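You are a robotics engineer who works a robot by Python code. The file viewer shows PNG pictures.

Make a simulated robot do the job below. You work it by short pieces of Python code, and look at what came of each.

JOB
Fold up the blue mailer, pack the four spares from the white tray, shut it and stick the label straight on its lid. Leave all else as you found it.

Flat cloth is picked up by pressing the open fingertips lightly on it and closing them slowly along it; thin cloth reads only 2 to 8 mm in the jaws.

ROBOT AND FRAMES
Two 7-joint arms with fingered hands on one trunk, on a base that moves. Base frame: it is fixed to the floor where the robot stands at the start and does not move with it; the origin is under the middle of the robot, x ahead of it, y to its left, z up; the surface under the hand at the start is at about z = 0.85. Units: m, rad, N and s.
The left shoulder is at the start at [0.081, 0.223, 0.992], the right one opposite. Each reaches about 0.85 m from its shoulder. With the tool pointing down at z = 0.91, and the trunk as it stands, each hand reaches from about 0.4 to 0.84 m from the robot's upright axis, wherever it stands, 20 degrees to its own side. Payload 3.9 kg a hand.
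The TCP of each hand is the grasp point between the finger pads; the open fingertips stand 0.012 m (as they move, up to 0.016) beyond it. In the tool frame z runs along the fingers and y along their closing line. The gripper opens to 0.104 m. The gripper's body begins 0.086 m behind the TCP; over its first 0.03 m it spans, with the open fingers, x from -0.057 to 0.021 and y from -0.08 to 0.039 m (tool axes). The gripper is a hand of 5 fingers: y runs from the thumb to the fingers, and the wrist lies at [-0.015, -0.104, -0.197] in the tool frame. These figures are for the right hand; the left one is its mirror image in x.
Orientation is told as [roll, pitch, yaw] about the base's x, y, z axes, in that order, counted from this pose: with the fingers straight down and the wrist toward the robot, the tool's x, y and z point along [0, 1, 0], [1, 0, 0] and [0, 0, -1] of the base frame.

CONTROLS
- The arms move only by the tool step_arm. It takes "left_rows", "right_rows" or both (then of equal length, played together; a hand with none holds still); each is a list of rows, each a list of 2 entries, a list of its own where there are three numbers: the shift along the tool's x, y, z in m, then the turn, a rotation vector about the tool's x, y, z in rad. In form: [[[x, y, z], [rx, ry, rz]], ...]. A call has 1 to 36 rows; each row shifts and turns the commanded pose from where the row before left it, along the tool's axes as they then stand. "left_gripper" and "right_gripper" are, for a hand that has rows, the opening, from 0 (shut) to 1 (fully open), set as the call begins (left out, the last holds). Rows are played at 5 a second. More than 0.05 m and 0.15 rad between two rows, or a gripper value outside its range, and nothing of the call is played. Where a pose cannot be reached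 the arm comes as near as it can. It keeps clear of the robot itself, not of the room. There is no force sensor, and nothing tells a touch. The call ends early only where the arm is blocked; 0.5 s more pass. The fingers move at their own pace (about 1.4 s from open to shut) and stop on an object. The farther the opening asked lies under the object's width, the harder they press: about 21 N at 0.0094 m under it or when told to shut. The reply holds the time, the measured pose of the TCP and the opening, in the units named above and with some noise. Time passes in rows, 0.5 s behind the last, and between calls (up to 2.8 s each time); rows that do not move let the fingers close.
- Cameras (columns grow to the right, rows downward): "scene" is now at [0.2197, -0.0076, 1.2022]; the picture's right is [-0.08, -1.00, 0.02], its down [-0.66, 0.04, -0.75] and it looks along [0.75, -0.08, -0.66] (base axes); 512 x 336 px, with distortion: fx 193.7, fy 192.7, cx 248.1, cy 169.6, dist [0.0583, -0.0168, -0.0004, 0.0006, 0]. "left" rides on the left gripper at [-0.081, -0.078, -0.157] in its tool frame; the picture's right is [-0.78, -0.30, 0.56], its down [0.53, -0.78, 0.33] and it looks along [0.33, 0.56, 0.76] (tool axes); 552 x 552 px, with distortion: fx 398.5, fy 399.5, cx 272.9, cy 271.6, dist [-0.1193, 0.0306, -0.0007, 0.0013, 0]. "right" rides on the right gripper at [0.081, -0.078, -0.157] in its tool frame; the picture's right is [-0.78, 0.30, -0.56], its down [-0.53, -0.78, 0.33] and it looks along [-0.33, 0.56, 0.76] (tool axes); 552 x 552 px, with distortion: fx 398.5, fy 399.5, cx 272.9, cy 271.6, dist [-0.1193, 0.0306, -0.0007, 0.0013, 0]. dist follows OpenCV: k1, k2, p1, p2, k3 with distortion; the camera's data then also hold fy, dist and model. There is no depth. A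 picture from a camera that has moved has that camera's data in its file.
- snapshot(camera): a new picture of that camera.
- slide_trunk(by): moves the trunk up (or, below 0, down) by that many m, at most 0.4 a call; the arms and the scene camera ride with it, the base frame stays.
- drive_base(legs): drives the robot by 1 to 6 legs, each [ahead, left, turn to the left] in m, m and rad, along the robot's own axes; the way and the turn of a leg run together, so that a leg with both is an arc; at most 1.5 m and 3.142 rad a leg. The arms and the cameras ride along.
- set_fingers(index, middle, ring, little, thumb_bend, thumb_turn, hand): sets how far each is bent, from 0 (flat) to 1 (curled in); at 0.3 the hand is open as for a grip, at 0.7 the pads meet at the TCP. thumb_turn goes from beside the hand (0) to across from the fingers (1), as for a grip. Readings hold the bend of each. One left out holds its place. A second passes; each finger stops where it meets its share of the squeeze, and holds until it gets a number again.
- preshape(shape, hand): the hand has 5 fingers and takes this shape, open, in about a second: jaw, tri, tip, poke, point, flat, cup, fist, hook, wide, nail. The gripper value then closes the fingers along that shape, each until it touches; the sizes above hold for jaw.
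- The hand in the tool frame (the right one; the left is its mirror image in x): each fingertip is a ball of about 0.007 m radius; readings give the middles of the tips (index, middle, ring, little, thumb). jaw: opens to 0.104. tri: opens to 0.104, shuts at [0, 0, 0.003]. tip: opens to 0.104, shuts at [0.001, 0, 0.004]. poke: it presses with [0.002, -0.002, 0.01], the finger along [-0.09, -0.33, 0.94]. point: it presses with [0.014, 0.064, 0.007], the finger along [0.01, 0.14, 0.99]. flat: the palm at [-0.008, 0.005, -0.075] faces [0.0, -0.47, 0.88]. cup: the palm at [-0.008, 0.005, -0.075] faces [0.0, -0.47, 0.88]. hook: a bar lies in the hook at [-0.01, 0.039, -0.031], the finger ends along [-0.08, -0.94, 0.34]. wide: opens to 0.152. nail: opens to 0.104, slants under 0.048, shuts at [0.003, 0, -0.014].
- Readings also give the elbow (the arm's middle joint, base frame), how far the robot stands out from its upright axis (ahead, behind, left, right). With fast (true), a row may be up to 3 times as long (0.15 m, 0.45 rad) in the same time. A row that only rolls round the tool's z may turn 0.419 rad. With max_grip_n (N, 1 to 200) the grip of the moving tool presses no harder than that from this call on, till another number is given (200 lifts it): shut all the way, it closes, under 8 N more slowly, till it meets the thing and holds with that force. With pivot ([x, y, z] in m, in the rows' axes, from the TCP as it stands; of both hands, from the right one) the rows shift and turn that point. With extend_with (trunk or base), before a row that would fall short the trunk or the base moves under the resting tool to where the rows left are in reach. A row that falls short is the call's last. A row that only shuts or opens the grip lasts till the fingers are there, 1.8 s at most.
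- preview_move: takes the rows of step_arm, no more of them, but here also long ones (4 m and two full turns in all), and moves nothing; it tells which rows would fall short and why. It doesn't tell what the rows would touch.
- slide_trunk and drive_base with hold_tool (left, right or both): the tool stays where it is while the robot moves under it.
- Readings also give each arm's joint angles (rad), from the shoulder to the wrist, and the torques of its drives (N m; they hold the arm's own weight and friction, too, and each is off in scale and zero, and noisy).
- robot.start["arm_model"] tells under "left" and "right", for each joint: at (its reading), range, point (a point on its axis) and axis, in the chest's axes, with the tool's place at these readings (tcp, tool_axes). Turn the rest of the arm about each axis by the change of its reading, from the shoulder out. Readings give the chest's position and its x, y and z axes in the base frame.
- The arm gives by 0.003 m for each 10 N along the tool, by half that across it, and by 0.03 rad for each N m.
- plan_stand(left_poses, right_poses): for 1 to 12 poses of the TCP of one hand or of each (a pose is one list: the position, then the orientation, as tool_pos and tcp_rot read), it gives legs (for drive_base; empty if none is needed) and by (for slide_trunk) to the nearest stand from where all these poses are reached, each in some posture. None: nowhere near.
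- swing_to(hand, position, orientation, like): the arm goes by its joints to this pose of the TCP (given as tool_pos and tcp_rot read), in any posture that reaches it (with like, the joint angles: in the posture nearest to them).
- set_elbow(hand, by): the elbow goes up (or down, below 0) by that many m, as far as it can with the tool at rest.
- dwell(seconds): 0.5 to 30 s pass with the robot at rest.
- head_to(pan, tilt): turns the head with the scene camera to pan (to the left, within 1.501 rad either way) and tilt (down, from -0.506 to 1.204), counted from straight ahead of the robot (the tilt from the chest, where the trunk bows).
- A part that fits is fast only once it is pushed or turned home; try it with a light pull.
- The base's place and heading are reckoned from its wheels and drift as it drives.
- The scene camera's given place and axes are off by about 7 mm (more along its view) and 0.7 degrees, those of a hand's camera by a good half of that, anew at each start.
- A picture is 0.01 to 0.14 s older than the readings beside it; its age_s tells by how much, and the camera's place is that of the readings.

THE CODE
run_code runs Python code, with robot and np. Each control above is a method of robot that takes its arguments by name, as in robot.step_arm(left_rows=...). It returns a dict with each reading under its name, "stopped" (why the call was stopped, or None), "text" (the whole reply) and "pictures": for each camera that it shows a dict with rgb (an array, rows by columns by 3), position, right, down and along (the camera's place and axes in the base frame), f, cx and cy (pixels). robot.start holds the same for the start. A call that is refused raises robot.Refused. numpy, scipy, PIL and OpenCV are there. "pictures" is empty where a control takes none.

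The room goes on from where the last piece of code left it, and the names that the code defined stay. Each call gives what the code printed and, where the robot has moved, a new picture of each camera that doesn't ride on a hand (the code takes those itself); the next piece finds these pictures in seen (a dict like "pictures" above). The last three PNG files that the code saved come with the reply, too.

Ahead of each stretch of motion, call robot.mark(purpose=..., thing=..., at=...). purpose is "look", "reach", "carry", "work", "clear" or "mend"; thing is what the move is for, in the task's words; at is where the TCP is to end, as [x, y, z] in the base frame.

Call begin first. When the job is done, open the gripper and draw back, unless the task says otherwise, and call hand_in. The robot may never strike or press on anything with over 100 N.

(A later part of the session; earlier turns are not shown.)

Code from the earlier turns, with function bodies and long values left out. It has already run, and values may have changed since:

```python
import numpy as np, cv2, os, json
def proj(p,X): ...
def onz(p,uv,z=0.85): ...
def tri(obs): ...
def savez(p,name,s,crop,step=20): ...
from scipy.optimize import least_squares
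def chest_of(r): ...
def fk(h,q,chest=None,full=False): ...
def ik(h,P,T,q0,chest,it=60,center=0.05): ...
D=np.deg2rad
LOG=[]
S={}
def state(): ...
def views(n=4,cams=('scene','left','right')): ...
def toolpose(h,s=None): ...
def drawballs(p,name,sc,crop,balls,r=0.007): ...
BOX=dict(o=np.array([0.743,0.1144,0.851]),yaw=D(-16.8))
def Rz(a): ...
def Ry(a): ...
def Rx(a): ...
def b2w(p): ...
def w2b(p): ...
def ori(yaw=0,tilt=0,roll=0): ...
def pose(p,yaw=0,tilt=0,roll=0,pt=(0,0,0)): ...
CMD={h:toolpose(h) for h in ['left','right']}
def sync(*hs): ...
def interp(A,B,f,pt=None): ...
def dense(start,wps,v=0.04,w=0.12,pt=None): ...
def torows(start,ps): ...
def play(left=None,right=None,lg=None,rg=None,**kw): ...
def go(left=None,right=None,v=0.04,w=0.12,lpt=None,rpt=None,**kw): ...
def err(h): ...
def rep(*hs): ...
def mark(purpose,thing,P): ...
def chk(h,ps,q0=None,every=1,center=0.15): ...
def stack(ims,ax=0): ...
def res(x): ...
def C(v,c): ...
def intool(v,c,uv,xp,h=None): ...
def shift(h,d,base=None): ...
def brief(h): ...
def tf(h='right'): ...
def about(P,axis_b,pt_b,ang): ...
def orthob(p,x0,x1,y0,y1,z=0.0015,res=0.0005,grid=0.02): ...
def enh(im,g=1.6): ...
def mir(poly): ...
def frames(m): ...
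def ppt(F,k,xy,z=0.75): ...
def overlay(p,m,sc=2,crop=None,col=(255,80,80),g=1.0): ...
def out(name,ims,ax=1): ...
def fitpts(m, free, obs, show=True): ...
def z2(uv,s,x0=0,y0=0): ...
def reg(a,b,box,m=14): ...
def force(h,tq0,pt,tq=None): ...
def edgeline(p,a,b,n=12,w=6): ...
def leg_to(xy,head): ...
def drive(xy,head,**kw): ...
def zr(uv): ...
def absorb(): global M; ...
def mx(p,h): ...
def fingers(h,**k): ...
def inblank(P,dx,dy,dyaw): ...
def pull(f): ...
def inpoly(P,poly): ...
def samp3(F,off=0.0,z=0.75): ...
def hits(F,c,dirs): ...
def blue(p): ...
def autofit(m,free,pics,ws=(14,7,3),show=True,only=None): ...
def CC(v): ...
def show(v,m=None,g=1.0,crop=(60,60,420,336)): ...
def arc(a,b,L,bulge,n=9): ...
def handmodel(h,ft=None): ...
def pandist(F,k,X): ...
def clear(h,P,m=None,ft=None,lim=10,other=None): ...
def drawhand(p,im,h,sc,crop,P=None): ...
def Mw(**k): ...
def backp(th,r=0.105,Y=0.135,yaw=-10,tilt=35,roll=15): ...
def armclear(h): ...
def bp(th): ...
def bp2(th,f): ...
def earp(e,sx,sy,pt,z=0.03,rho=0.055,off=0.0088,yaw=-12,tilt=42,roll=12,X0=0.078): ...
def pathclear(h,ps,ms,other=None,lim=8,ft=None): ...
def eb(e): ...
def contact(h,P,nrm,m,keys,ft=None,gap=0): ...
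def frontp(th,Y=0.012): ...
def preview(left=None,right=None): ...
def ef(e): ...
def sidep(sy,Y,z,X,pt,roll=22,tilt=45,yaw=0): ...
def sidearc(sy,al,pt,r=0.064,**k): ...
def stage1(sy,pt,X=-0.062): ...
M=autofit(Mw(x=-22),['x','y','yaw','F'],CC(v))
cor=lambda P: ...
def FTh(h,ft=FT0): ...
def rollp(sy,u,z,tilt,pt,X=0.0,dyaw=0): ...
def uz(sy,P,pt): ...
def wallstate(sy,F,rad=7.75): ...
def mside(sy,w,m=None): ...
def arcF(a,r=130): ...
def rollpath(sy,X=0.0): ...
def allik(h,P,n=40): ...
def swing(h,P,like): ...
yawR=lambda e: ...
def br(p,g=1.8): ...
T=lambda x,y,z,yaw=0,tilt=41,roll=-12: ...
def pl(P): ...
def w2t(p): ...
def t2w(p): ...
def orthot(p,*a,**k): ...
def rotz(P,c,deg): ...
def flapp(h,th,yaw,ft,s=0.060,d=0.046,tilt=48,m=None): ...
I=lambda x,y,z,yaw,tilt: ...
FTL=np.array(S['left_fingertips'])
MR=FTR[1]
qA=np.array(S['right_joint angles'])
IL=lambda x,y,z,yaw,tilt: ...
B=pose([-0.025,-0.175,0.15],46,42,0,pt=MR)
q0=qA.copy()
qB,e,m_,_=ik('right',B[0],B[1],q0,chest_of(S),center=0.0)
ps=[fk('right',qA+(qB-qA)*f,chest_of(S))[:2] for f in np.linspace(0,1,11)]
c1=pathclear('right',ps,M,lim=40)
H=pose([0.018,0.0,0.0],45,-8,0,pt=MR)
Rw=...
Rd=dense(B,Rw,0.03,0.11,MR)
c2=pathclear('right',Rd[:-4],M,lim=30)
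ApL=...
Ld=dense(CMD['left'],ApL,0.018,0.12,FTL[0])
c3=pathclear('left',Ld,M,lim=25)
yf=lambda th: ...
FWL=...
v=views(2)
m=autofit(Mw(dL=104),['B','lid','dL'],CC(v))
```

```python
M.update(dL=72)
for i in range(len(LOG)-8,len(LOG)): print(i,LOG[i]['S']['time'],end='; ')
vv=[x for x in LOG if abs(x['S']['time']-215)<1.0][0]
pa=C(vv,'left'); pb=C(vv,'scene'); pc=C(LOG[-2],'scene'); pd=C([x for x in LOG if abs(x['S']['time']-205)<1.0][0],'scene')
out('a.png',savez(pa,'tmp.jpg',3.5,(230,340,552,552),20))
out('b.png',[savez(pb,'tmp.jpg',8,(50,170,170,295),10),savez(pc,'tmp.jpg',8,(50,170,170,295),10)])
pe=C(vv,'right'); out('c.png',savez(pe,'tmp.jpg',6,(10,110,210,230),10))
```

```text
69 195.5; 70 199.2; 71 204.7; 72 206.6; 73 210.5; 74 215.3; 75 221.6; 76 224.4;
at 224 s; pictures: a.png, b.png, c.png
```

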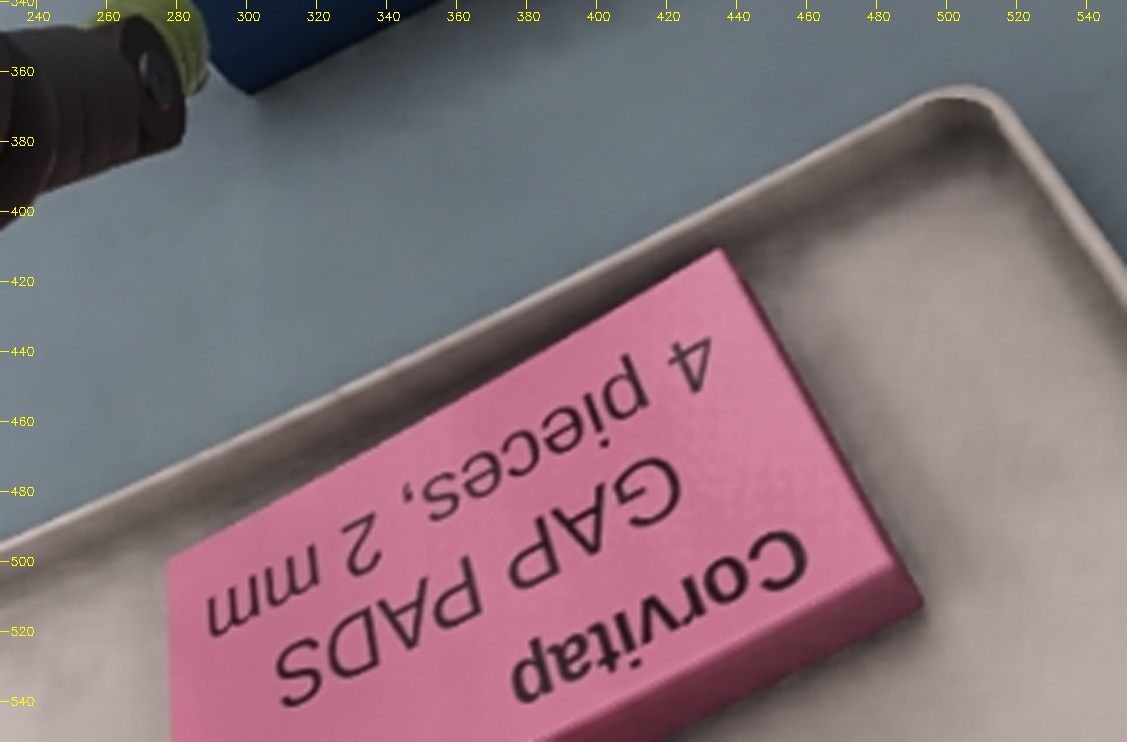

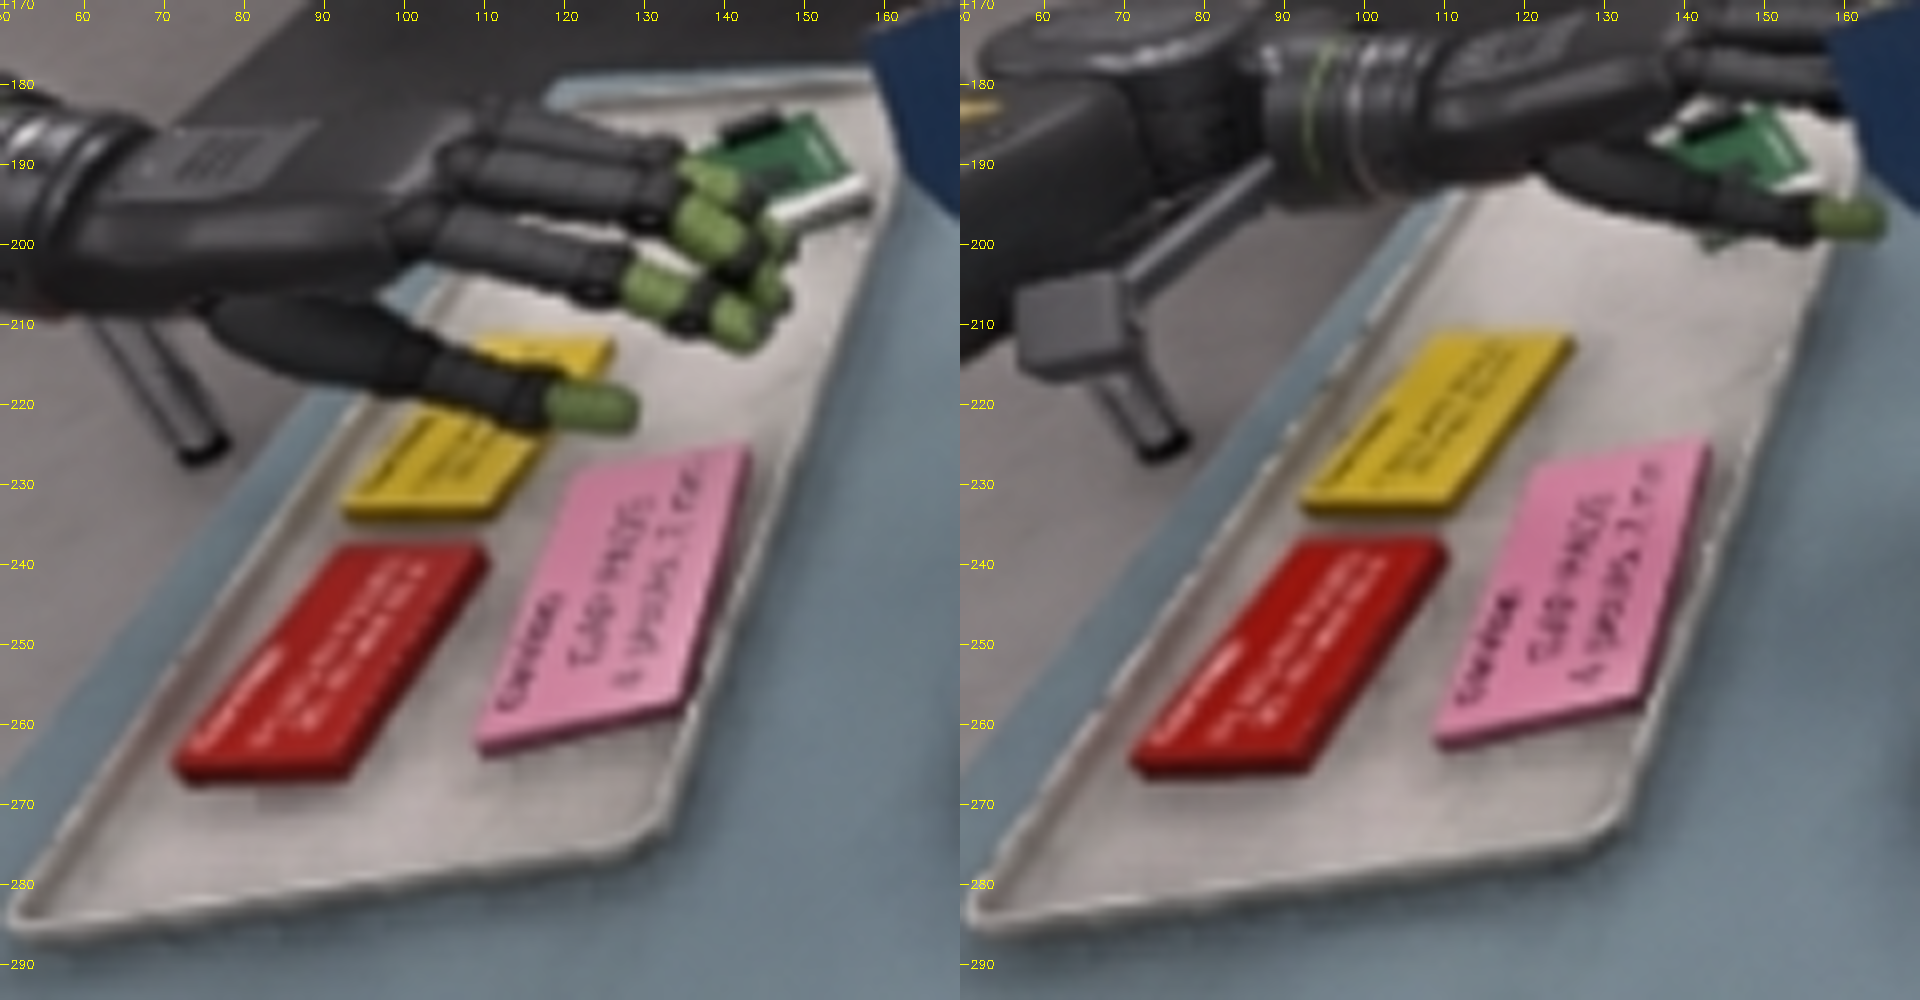

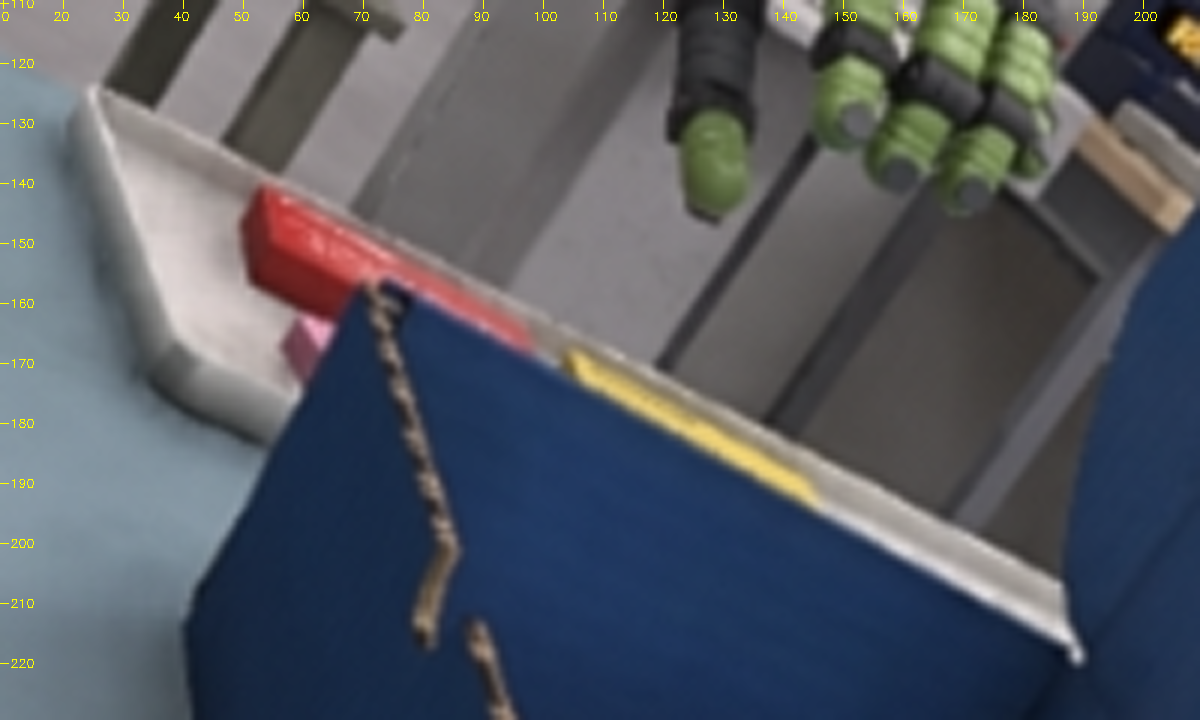

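```python
def T3(obs): X,e=tri([(p_,np.array(u,float)) for p_,u in obs]); return np.round(w2b(X)*1000,1),e
print('pink FR',T3([(pa,(435.5,410.5)),(pb,(134.3,257.0))]))
print('pink FL',T3([(pa,(485,499)),(pb,(108.8,262.3))]))
print('pink BR',T3([(pa,(277.5,499.5)),(pb,(143,225))]))
print('pink FL bottom',T3([(pa,(493.5,512.5)),(pb,(110,264.5))]))
print('rim FR',T3([(pa,(507,365)),(pb,(130.5,273.8))]))
tz=BOX['o'][2]
def OZ(p_,us,z): return np.round(np.array([w2b(onz(p_,np.array(u,float),tz+z))[:2] for u in us])*1000,1)
def rect(q):
    c=q.mean(0); a=(q[2]+q[3]-q[0]-q[1])/2; b=(q[1]+q[2]-q[0]-q[3])/2
    return 'c',c.round(1),'L %.1f W %.1f yaw %.1f / %.1f'%(np.linalg.norm(a),np.linalg.norm(b),np.degrees(np.arctan2(a[1],a[0])),np.degrees(np.arctan2(-b[0],b[1])))
for z in (0.011,0.014):
    print(z,'pink',rect(OZ(pc,[(134.5,256),(108.8,261.3),(121,227.3),(143.2,224)],z)))
    print(z,'yel',rect(OZ(pc,[(110,232),(91.8,232.3),(109,210.8),(126,210.8)],z)))
    print(z+0.004,'red',rect(OZ(pc,[(90.8,263.8),(70.5,264.3),(92,236.8),(109,236.5)],z+0.004)))
print('pink from left cam',OZ(pa,[(435.5,410.5),(485,499),(277.5,499.5)],0.013))
print('rim',OZ(pc,[(51,284),(130.5,273),(143.5,240),(155,208),(94,215),(72,250)],0.016),OZ(pa,[(507,365),(400,412),(240,493),(550,420)],0.016))
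```

```text
pink FR (array([-35.3, 240.6,  13.3]), [0.0008, 0.0008])
pink FL (array([-46.9, 296.3,  13.8]), [0.0006, 0.0006])
pink BR (array([ 71.6, 262.2,  13.6]), [0.0011, 0.0011])
pink FL bottom (array([-46.4, 297.1,   3.7]), [0.0007, 0.0007])
rim FR (array([-78.8, 230.3,  12.5]), [0.0008, 0.0008])
0.011 pink ('c', array([ 14.9, 281.6]), 'L 110.7 W 59.1 yaw 11.9 / 10.2')
0.011 yel ('c', array([ 91.9, 369. ]), 'L 85.9 W 51.9 yaw -1.7 / -2.3')
0.015 red ('c', array([-10.7, 359. ]), 'L 80.6 W 46.4 yaw -0.0 / -1.8')
0.014 pink ('c', array([ 12.5, 279.7]), 'L 110.0 W 58.7 yaw 11.9 / 10.1')
0.014 yel ('c', array([ 89.1, 366.5]), 'L 85.3 W 51.7 yaw -1.6 / -2.2')
0.018000000000000002 red ('c', array([-12.9, 356.5]), 'L 80.0 W 46.2 yaw 0.0 / -1.9')
pink from left cam [[-34.3 239.8]
 [-46.1 295.5]
 [ 73.7 261.1]]
rim [[-96.6 391.4]
 [-81.4 228.6]
 [ 11.  236.1]
 [137.4 249.6]
 [114.2 425.5]
 [-10.4 405.6]] [[-78.3 233.2]
 [-14.9 233.8]
 [105.8 249.8]
 [-83.9 272.6]]
at 224 s; pictures: none, as the robot has not moved
```

```python
Rw=[shift('right',[0,0,0.03]),pose([0.012,-0.003,0.10],45,-6,0,pt=MR),pose([-0.025,-0.06,0.135],42,3,0,pt=MR),pose([-0.035,-0.19,0.15],32,6,0,pt=MR),pose([0.0,-0.32,0.16],15,8,0,pt=MR)]
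Rd=dense(CMD['right'],Rw,0.04,0.11,MR); print(len(Rd),pathclear('right',Rd[1:],M,lim=30)); chk('right',Rd,every=3,center=0.03)
Lw=[IL(0.03,0.135,0.138,-65,45),IL(0.022,0.175,0.14,-64,44),IL(0.01,0.25,0.145,-54,42)]
Ld=dense(CMD['left'],Lw,0.02,0.12,FTL[0]); FTJ=FTL.copy(); FTJ[4]=[0,-0.052,0.004]; print(len(Ld),pathclear('left',Ld[2:],M,lim=30,ft=FTJ)); qA=chk('left',Ld,every=3,center=0.0)
for (x,y,z,yw,tl) in ((-0.015,0.33,0.13,-15,25),(-0.015,0.345,0.12,-5,15),(-0.015,0.32,0.13,-20,32)):
    B=pose([x,y,z],yw,tl,0); q0=qA.copy(); q0[4:]=[0.3,-0.7,1.2]
    qB,e,m_,_=ik('left',B[0],B[1],q0,chest_of(S),center=0.0)
    ps=[fk('left',qA+(qB-qA)*f,chest_of(S))[:2] for f in np.linspace(0,1,11)]
    print(qB.round(2),round(e,4),[np.round(w2b(p[0])*1000).astype(int).tolist() for p in ps[::2]],pathclear('left',ps,M,lim=40,ft=FTJ))
chk('left',[pose([-0.015,0.355,0.06],-1,0,0),pose([-0.015,0.355,0.016],-1,0,0),pose([-0.015,0.33,0.12],-1,0,0),pose([-0.075,0.15,0.12],-1,0,0),pose([-0.003,-0.08,0.11],0,0,0),pose([-0.003,-0.08,0.015],0,0,0),pose([0.09,0.365,0.016],-2,0,0),pose([0.24,0.32,0.016],35,0,0)],qB,center=0.03)
```

```text
13 {'little:dR': (19, 4), 'littletip:dR': (21, 4), 'ring:dR': (25, 5)}
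0 [ 1.67  0.5  -1.58  1.83  1.27 -1.15  0.67] e 0.0000 m 0.68 elbow [-0.14 -0.38  0.25] wrist [-0.06 -0.08  0.25]
3 [ 1.78  0.66 -1.46  2.04  1.32 -1.22  0.74] e 0.0000 m 0.47 elbow [-0.16 -0.42  0.28] wrist [-0.1  -0.13  0.32]
6 [ 1.77  1.01 -1.38  2.29  1.31 -1.2   0.76] e 0.0000 m 0.22 elbow [-0.24 -0.51  0.28] wrist [-0.16 -0.22  0.33]
9 [ 1.75  1.3  -1.32  2.33  1.36 -1.18  0.67] e 0.0000 m 0.18 elbow [-0.32 -0.56  0.27] wrist [-0.17 -0.3   0.34]
12 [ 1.71  1.47 -1.29  2.24  1.34 -1.17  0.63] e 0.0000 m 0.27 elbow [-0.37 -0.57  0.26] wrist [-0.16 -0.37  0.34]
9 {'indextip:dL': (11, 0), 'index:dL': (15, 0), 'middletip:dL': (21, 0), 'middle:dL': (26, 0)}
0 [ 1.6   1.13 -1.74  1.68  0.02  0.63  1.37] e 0.0000 m 0.83 elbow [-0.32  0.49  0.24] wrist [-0.05  0.36  0.17]
3 [ 1.62  1.21 -1.76  1.66 -0.01  0.71  1.4 ] e 0.0000 m 0.81 elbow [-0.34  0.5   0.24] wrist [-0.07  0.4   0.17]
6 [ 1.66  1.33 -1.78  1.69 -0.05  0.71  1.44] e 0.0000 m 0.79 elbow [-0.38  0.51  0.25] wrist [-0.1   0.44  0.18]
8 [ 1.69  1.43 -1.79  1.71 -0.09  0.69  1.49] e 0.0000 m 0.78 elbow [-0.41  0.52  0.25] wrist [-0.12  0.47  0.19]
[ 1.84  1.56 -1.7   2.12  1.19 -0.57  0.46] 0.0 [[-9, 288, 113], [25, 297, 158], [44, 316, 182], [45, 334, 181], [26, 340, 160], [-15, 330, 130]] {}
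[ 1.89  1.48 -1.7   2.1   1.13 -0.86  0.65] 0.0 [[-9, 288, 113], [36, 300, 160], [61, 323, 183], [61, 343, 178], [36, 351, 152], [-15, 345, 120]] {}
[ 1.74  1.6  -1.68  2.12  1.22 -0.36  0.36] 0.0 [[-9, 288, 113], [17, 294, 153], [32, 310, 175], [33, 324, 175], [18, 329, 157], [-15, 320, 130]] {}
0 [ 1.73  1.35 -1.63  1.95  1.22 -1.02  0.63] e 0.0000 m 0.57 elbow [-0.39  0.51  0.26] wrist [-0.12  0.37  0.26]
1 [ 1.62  1.35 -1.64  1.94  1.13 -0.92  0.68] e 0.0000 m 0.57 elbow [-0.39  0.51  0.25] wrist [-0.12  0.37  0.21]
2 [ 1.79  1.3  -1.5   1.97  1.29 -1.2   0.65] e 0.0000 m 0.54 elbow [-0.37  0.51  0.27] wrist [-0.12  0.35  0.32]
3 [ 1.84  0.94 -1.5   2.31  1.15 -1.48  1.32] e 0.0000 m 0.20 elbow [-0.27  0.45  0.29] wrist [-0.18  0.17  0.32]
4 [ 1.83  0.15 -1.57  1.72  1.09 -1.54  1.53] e 0.0000 m 0.47 elbow [-0.14  0.24  0.3 ] wrist [-0.11 -0.06  0.31]
5 [ 1.68  0.14 -1.71  1.73  0.91 -1.44  1.63] e 0.0000 m 0.54 elbow [-0.14  0.23  0.25] wrist [-0.11 -0.06  0.21]
6 [ 1.71  1.06 -1.75  1.49  1.32 -0.83  0.47] e 0.0000 m 0.81 elbow [-0.3   0.48  0.26] wrist [-0.01  0.38  0.21]
7 [ 1.64  0.36 -1.7   0.58  1.16 -1.04  0.94] e 0.0000 m 0.55 elbow [-0.15  0.3   0.24] wrist [0.15 0.27 0.21]
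at 224 s; pictures: none, as the robot has not moved
```

```python
B=pose([-0.017,0.345,0.115],-6,14,0)
mark('reach','red fuse box',B)
r=play(left=Ld,right=[CMD['right']]*3+Rd,lg=0.865); print(S['left_shape'],S['left_width'],S['left_fingertips'])
qA=np.array(S['left_joint angles']); q0=qA.copy(); q0[4:]=[0.3,-0.7,1.2]
qB,e,m_,_=ik('left',B[0],B[1],q0,chest_of(S),center=0.0)
r=swing('left',B,qB); rep()
v=views(3); m=autofit(M,['x','y','yaw','lid','dL','dR'],CC(v),ws=(7,3)); show(v,m)
```

```text
jaw 0.0907 [[-0.0061, 0.0523, 0.0039], [0.0107, 0.0518, 0.0037], [0.0278, 0.0527, 0.0011], [0.0432, 0.0521, -0.0169], [-0.0003, -0.0532, 0.0029]]
left err [-0.7  0.5 -0.7] [ 0.06  0.07 -0.2 ] tcp [-17.7 345.5 114.3] w 0.0907 bend [0.35, 0.36, 0.36, 0.36, 0.36, 0.98]
   tips [[33.1, 333.8, 123.1], [34.4, 350.6, 123.2], [36.1, 366.9, 125.6], [33.2, 383.4, 143.3], [-68.3, 350.7, 98.7]]
   q [1.841, 1.491, -1.662, 2.098, 1.155, -0.852, 0.616] tq [6.31, -1.92, 9.21, -0.54, -0.53, 0.58, -0.02]
right err [-1.1  0.7  0.4] [ 0.02 -0.08  0.04] tcp [ -42.7 -319.2  159.1] w 0.0273 bend [0.49, 0.45, 0.45, 0.45, 0.72, 1.0]
   tips [[-11.5, -303.3, 159.3], [-1.2, -319.4, 160.7], [2.2, -335.7, 164.9], [6.4, -350.0, 176.7], [-49.8, -322.3, 154.5]]
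   q [1.747, 1.477, -1.33, 2.258, 1.333, -1.157, 0.639] tq [6.01, -0.6, 6.68, -2.48, -0.73, 0.66, -0.41]
{'x': -1.0, 'y': -0.1, 'yaw': -0.6, 'lid': 5.1, 'dL': 73.6, 'dR': 79.3} n [22, 86, 431] med 0.25
at 231 s; pictures: scene, a.png, b.png
```

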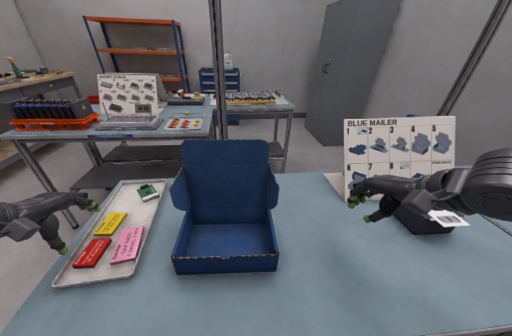

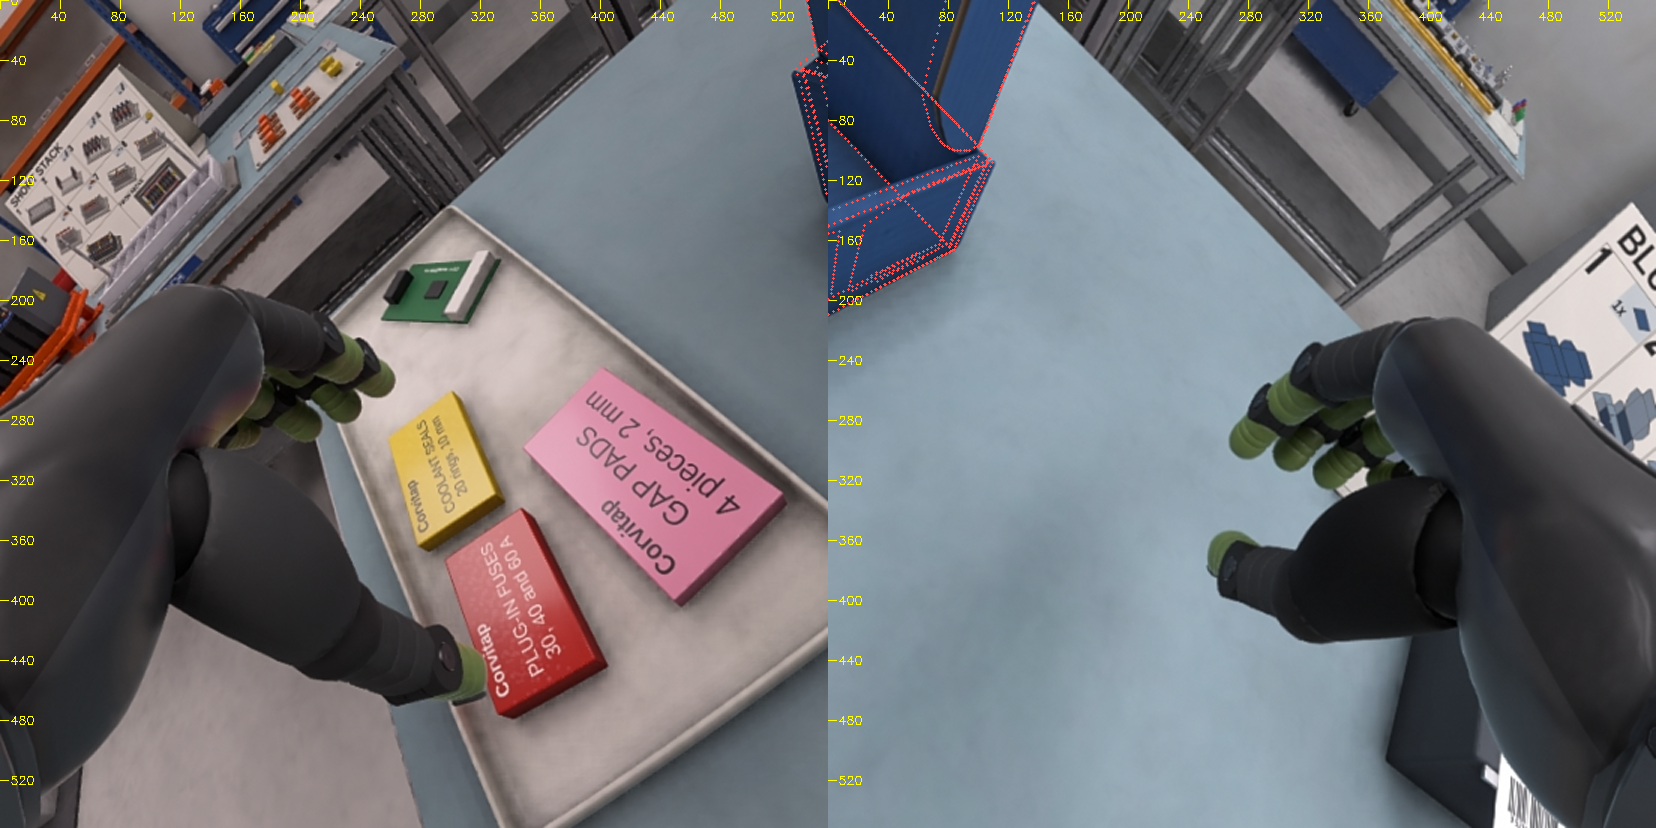

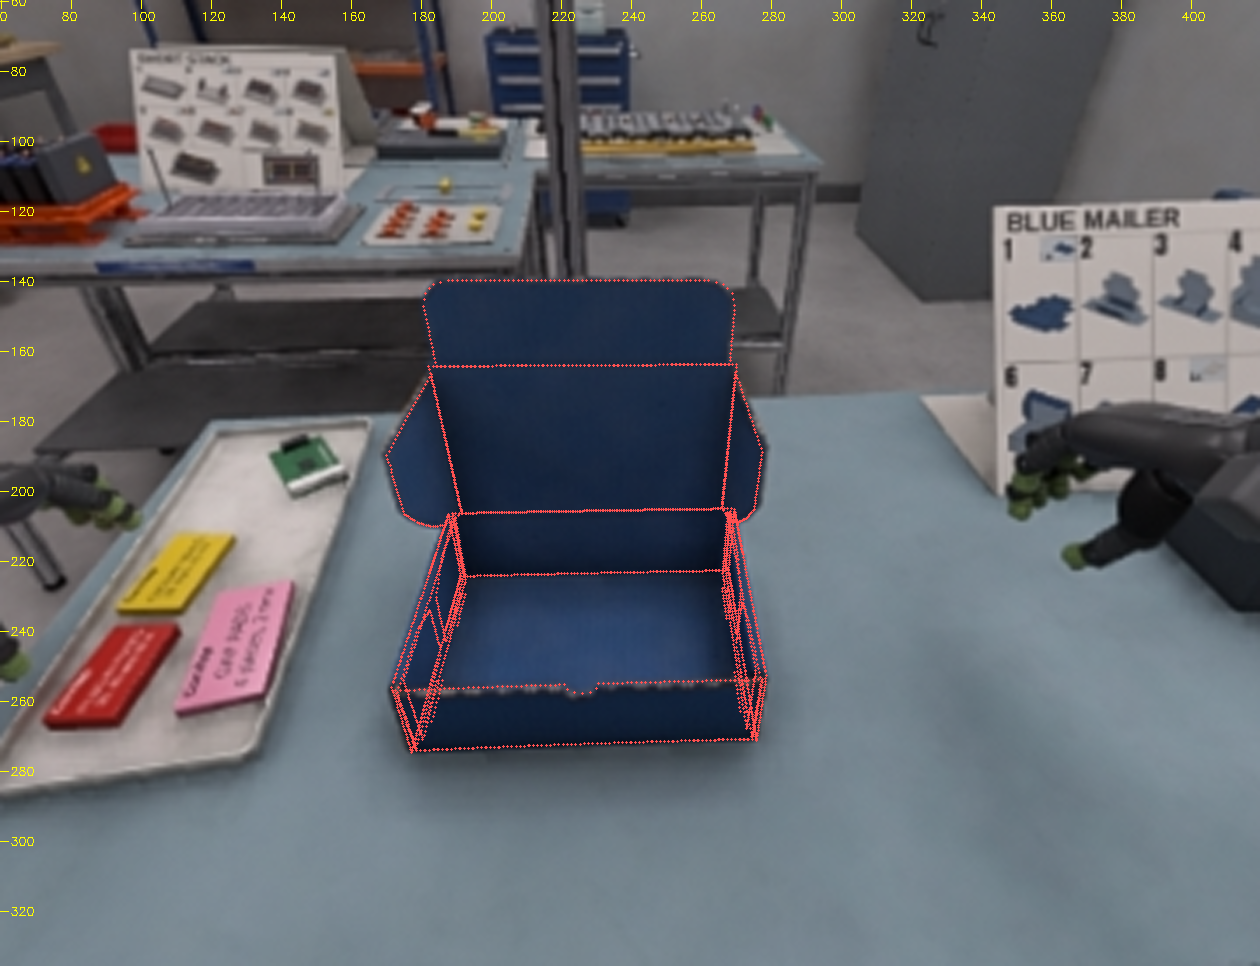

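```python
M.update(x=-0.7,yaw=-0.5,lid=5,dL=73,dR=77)
pa=C(v,'left'); pb=C(v,'scene')
out('a.png',savez(pa,'tmp.jpg',4.5,(245,235,540,490),10)); out('b.png',[savez(pa,'tmp.jpg',8,(240,150,350,230),10),savez(pb,'tmp.jpg',16,(128,175,168,215),5)])
```

```text
at 231 s; pictures: a.png, b.png
```

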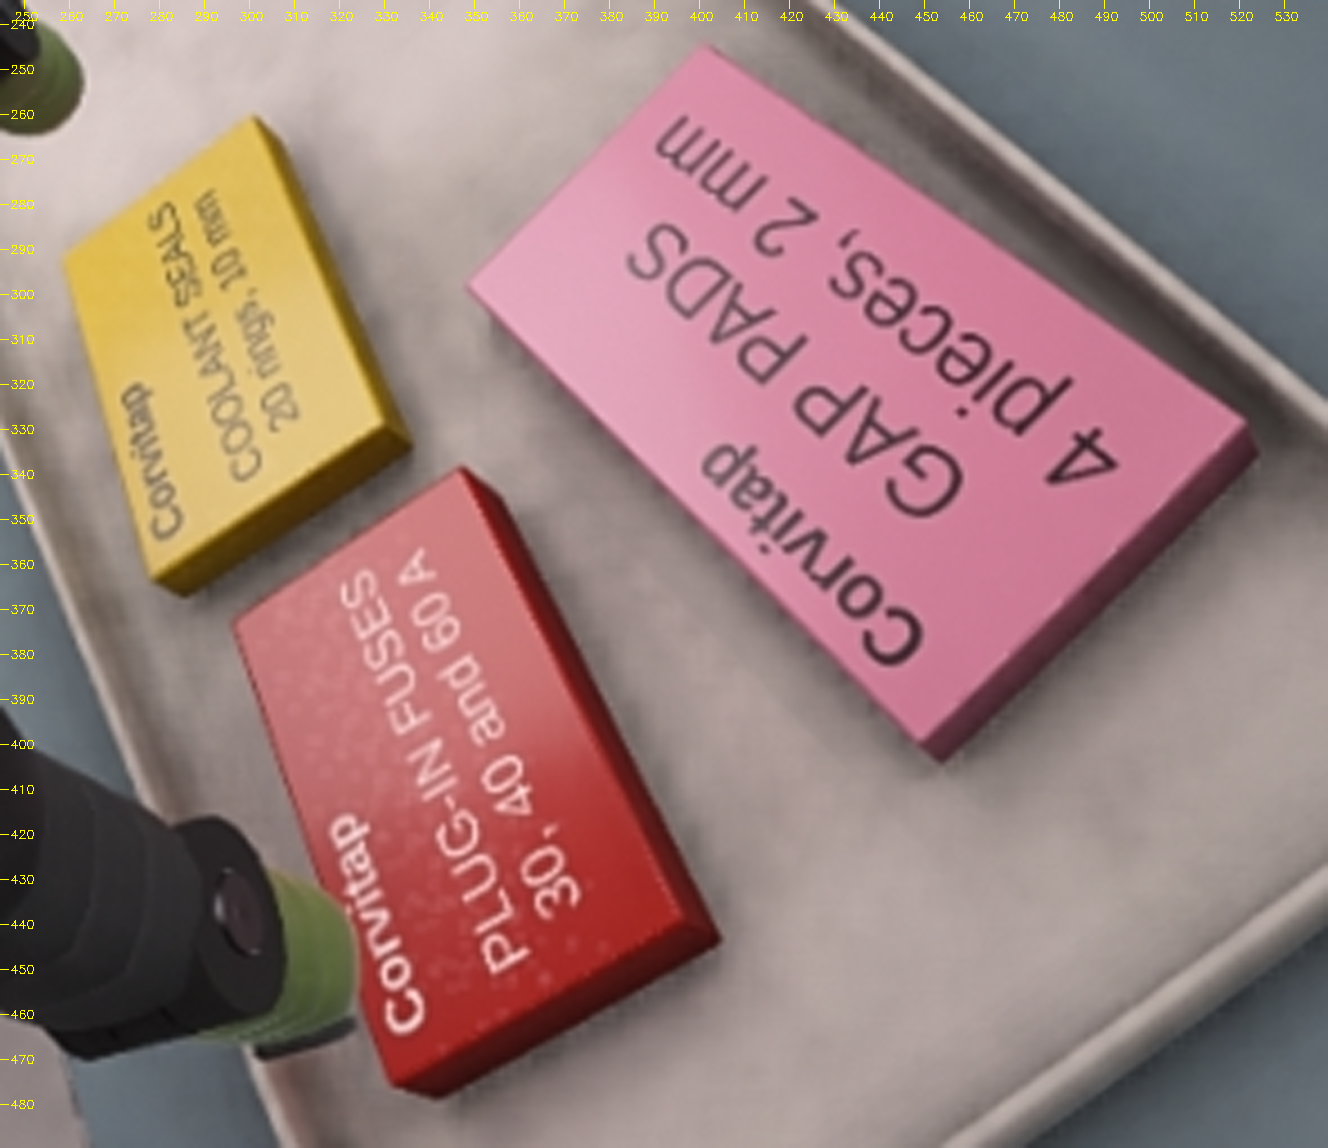

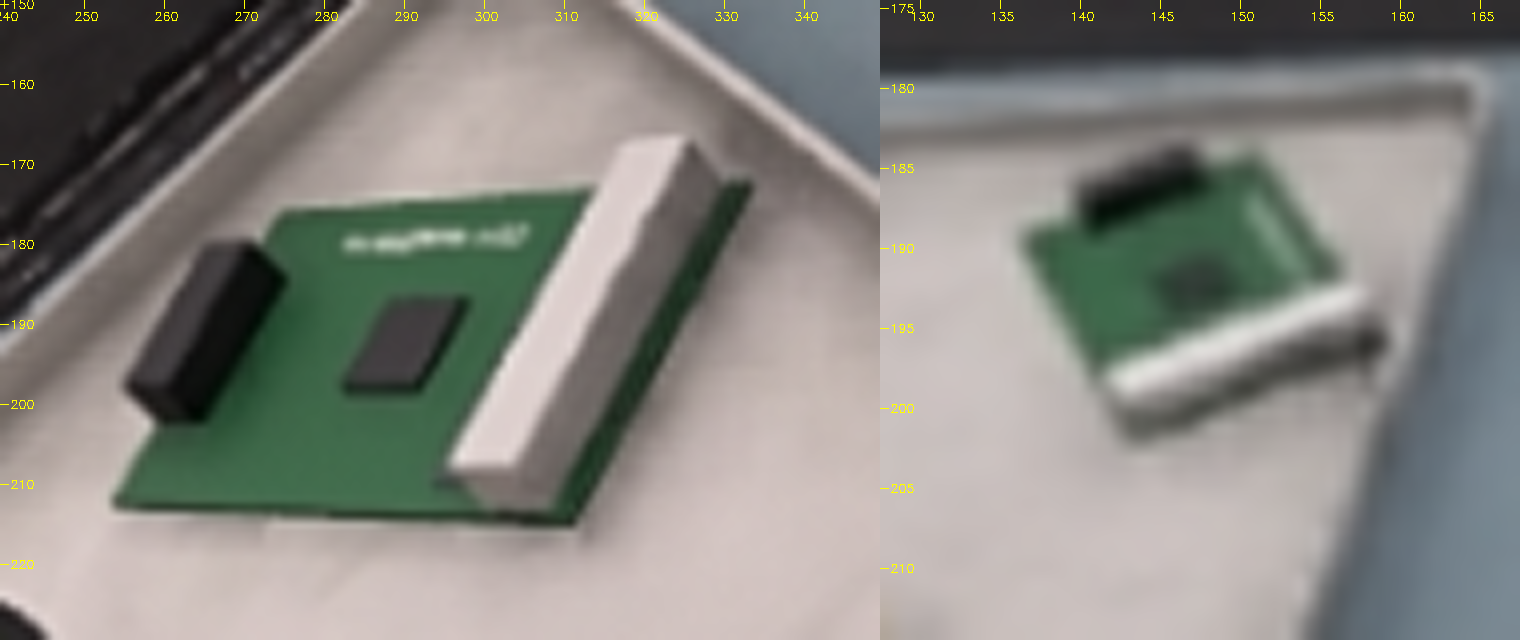

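```python
def fitbox(obs,x0,zf=3.5,fix=None):
    # obs: (pic,uv,(sx,sy,top))
    def r(x):
        o=[]
        for p_,uv,(sx,sy,t) in obs:
            q=np.array([x[0],x[1],zf+t*x[5]])+Rz(D(x[2]))@np.array([sx*x[3]/2,sy*x[4]/2,0]); o+=list(np.ravel(proj(p_,b2w(q/1000)))-uv)
        if fix is not None: o+=[50*(x[i]-val) for i,val in fix.items()]
        return o
    s=least_squares(r,x0); return s.x.round(1),round(float(np.abs(s.fun).max()),1)
Z=lambda x,y: z2((x,y),4.5,245,235)
RED=fitbox([(pa,Z(685,912),(-1,-1,1)),(pa,Z(390,1085),(-1,1,1)),(pa,Z(232,627),(1,1,1)),(pa,Z(460,466),(1,-1,1)),(pa,Z(723,941),(-1,-1,0)),(pa,Z(437,1100),(-1,1,0)),(pa,Z(503,497),(1,-1,0))],[-12,357,0,80,46,14]); print('red',RED)
YEL=fitbox([(pa,Z(385,420),(-1,-1,1)),(pa,Z(150,577),(-1,1,1)),(pa,Z(62,263),(1,1,1)),(pa,Z(253,115),(1,-1,1)),(pa,Z(413,447),(-1,-1,0)),(pa,Z(185,599),(-1,1,0)),(pa,Z(283,143),(1,-1,0))],[90,367,0,85,52,10]); print('yel',YEL)
PNK=fitbox([(pa,Z(1246,422),(-1,-1,1)),(pa,Z(920,742),(-1,1,1)),(pa,Z(467,287),(1,1,1)),(pa,Z(703,42),(1,-1,1)),(pa,Z(1260,454),(-1,-1,0)),(pa,Z(942,764),(-1,1,0))],[13,279,11,110,58,10]); print('pink',PNK)
Z=lambda x,y: z2((x,y),8,240,150)
PCB=fitbox([(pa,Z(754,181),(-1,-1,1)),(pa,Z(574,515),(-1,1,1)),(pa,Z(112,498),(1,1,1)),(pa,Z(280,212),(1,-1,1))],[240,320,35,80,55,1.6],fix={5:1.6}); print('pcb',PCB)
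WH=fitbox([(pa,Z(690,136),(-1,-1,1)),(pa,Z(517,466),(-1,1,1)),(pa,Z(448,466),(1,1,1)),(pa,Z(627,138),(1,-1,1)),(pa,Z(722,180),(-1,-1,0)),(pa,Z(552,510),(-1,1,0)),(pa,Z(480,508),(1,1,0))],[215,305,35,10,50,9],zf=5.1); print('white',WH)
BK=fitbox([(pa,Z(248,240),(-1,-1,1)),(pa,Z(168,385),(-1,1,1)),(pa,Z(123,383),(1,1,1)),(pa,Z(208,240),(1,-1,1)),(pa,Z(288,277),(-1,-1,0)),(pa,Z(205,422),(-1,1,0)),(pa,Z(163,422),(1,1,0))],[265,340,35,8,25,9],zf=5.1); print('black',BK)
print('pcb corners scene',OZ(pb,[(159.5,196),(143.5,202),(136.3,189),(151,183.7)],0.005))
print('rim',OZ(pa,[(300,139),(335,162),(400,220),(240,193),(275,162)],0.013))
```

```text
red (array([-11.2, 357.8,  -0.7,  78.7,  47.6,  13.4]), 0.8)
yel (array([ 89.4, 366.7,  -2.3,  82.7,  51.5,  10.5]), 0.5)
pink (array([ 12.8, 280.2,  11.4, 109.3,  57.4,  10. ]), 0.5)
pcb (array([241.4, 316.7,  36.4,  96.2,  54.3,   1.6]), 0.1)
white (array([212.1, 294.1,  37.1,  12.1,  54.2,   8.5]), 0.6)
black (array([275.2, 341.1,  36.9,  10. ,  26.9,   9.2]), 0.3)
pcb corners scene [[218.4 265.3]
 [187.2 310.1]
 [264.2 367.1]
 [297.3 324.4]]
rim [[310.  271.3]
 [219.8 258.9]
 [ 93.9 251.1]
 [307.7 371.3]
 [307.8 312.4]]
at 231 s; pictures: none, as the robot has not moved
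```

```python
G=pose([-0.0128,0.355,0.016],-0.7,0,0)
mark('reach','red fuse box',G)
r=go(left=[shift('left',[0,0,0.045],G),(*shift('left',[0,0,0.015],G),0.018),(*G,0.008)],v=0.025,w=0.09); rep('left')
v=views(2,('left',)); pa=C(v,'left'); out('a.png',savez(pa,'tmp.jpg',2.2,(60,100,500,552),20))
```

```text
left err [0.9 0.4 0.4] [ 0.11 -0.    0.04] tcp [-11.9 355.4  16.4] w 0.0907 bend [0.35, 0.36, 0.36, 0.36, 0.36, 0.98]
   tips [[40.4, 348.7, 12.5], [40.1, 365.5, 12.7], [40.7, 381.9, 15.1], [40.7, 398.0, 33.4], [-65.1, 355.7, 13.5]]
   q [1.646, 1.349, -1.667, 1.944, 1.126, -0.923, 0.688] tq [7.65, 1.59, 8.46, 0.39, -0.55, 0.47, 0.12]
at 233 s; pictures: scene, a.png
```

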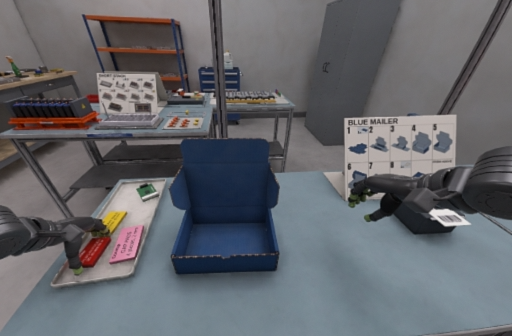

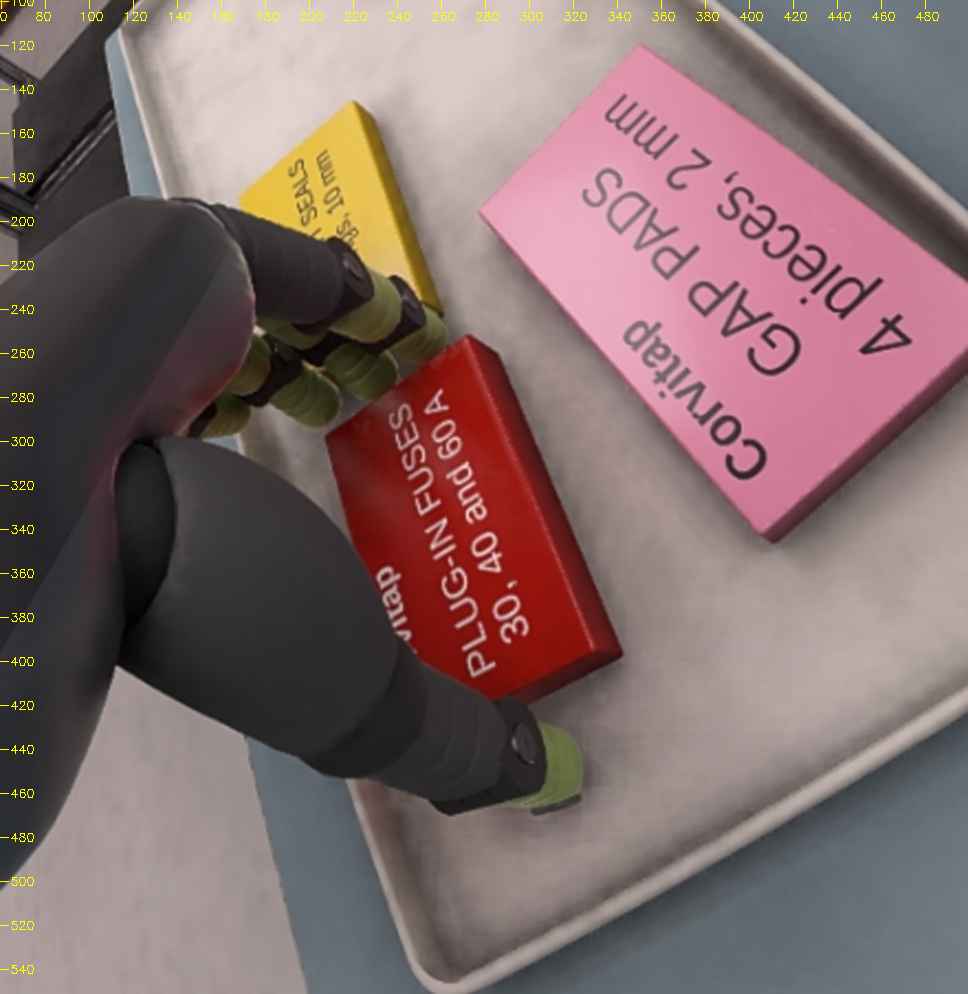

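```python
def carrypath(G,Y,yaw=0,X=-0.003,z=0.113):
    g=w2b(G[0]); 
    return [(*shift('left',[0,0,0.012],G),0.012),(*shift('left',[0,0,0.04],G),0.028),pose([-0.05,0.26,z-0.005],yaw*0.3,0,0),pose([-0.072,0.17,z],yaw*0.5,0,0),pose([-0.068,0.06,z],yaw*0.8,0,0),pose([(X-0.068)/2+0.01,min(Y+0.03,0.04),z],yaw,0,0),pose([X,Y,z-0.015],yaw,0,0)]
G=shift('left',[0,0,-0.001])
Cw=carrypath(G,-0.079); Cd=dense(G,Cw,0.04,0.1); print(len(Cd),pathclear('left',Cd[3:],M,lim=20,other=toolpose('right')))
mark('carry','red fuse box',pose([-0.003,-0.079,0.014]))
r=play(left=[G],lg=0.68); print(S['left_width'])
if 0.073<S['left_width']<0.082:
    r=play(left=Cd); rep('left')
v=views(2); m=autofit(M,['x','y','yaw'],CC(v),ws=(7,3)); show(v,m)
```

```text
16 {'index:lid': (17, 12), 'middle:lid': (17, 12), 'ring:lid': (20, 12), 'other': (93, 12, 'other camera-camera')}
0.0791
left err [0.5 1.8 0.4] [ 0.11 -0.06 -0.14] tcp [ -2.5 -77.2  98.4] w 0.0764 bend [0.41, 0.41, 0.41, 0.45, 0.41, 0.99]
   tips [[41.3, -83.3, 94.2], [42.8, -66.3, 94.7], [43.1, -49.3, 99.1], [38.7, -34.4, 110.1], [-47.9, -77.6, 94.7]]
   q [1.813, 0.161, -1.599, 1.751, 1.063, -1.522, 1.557] tq [11.91, 2.2, 8.33, -1.39, -1.09, -0.01, 0.11]
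{'x': 0.1, 'y': 0.6, 'yaw': -0.3} n [190, 86, 346] med 0.59
at 238 s; pictures: scene, a.png, b.png
```

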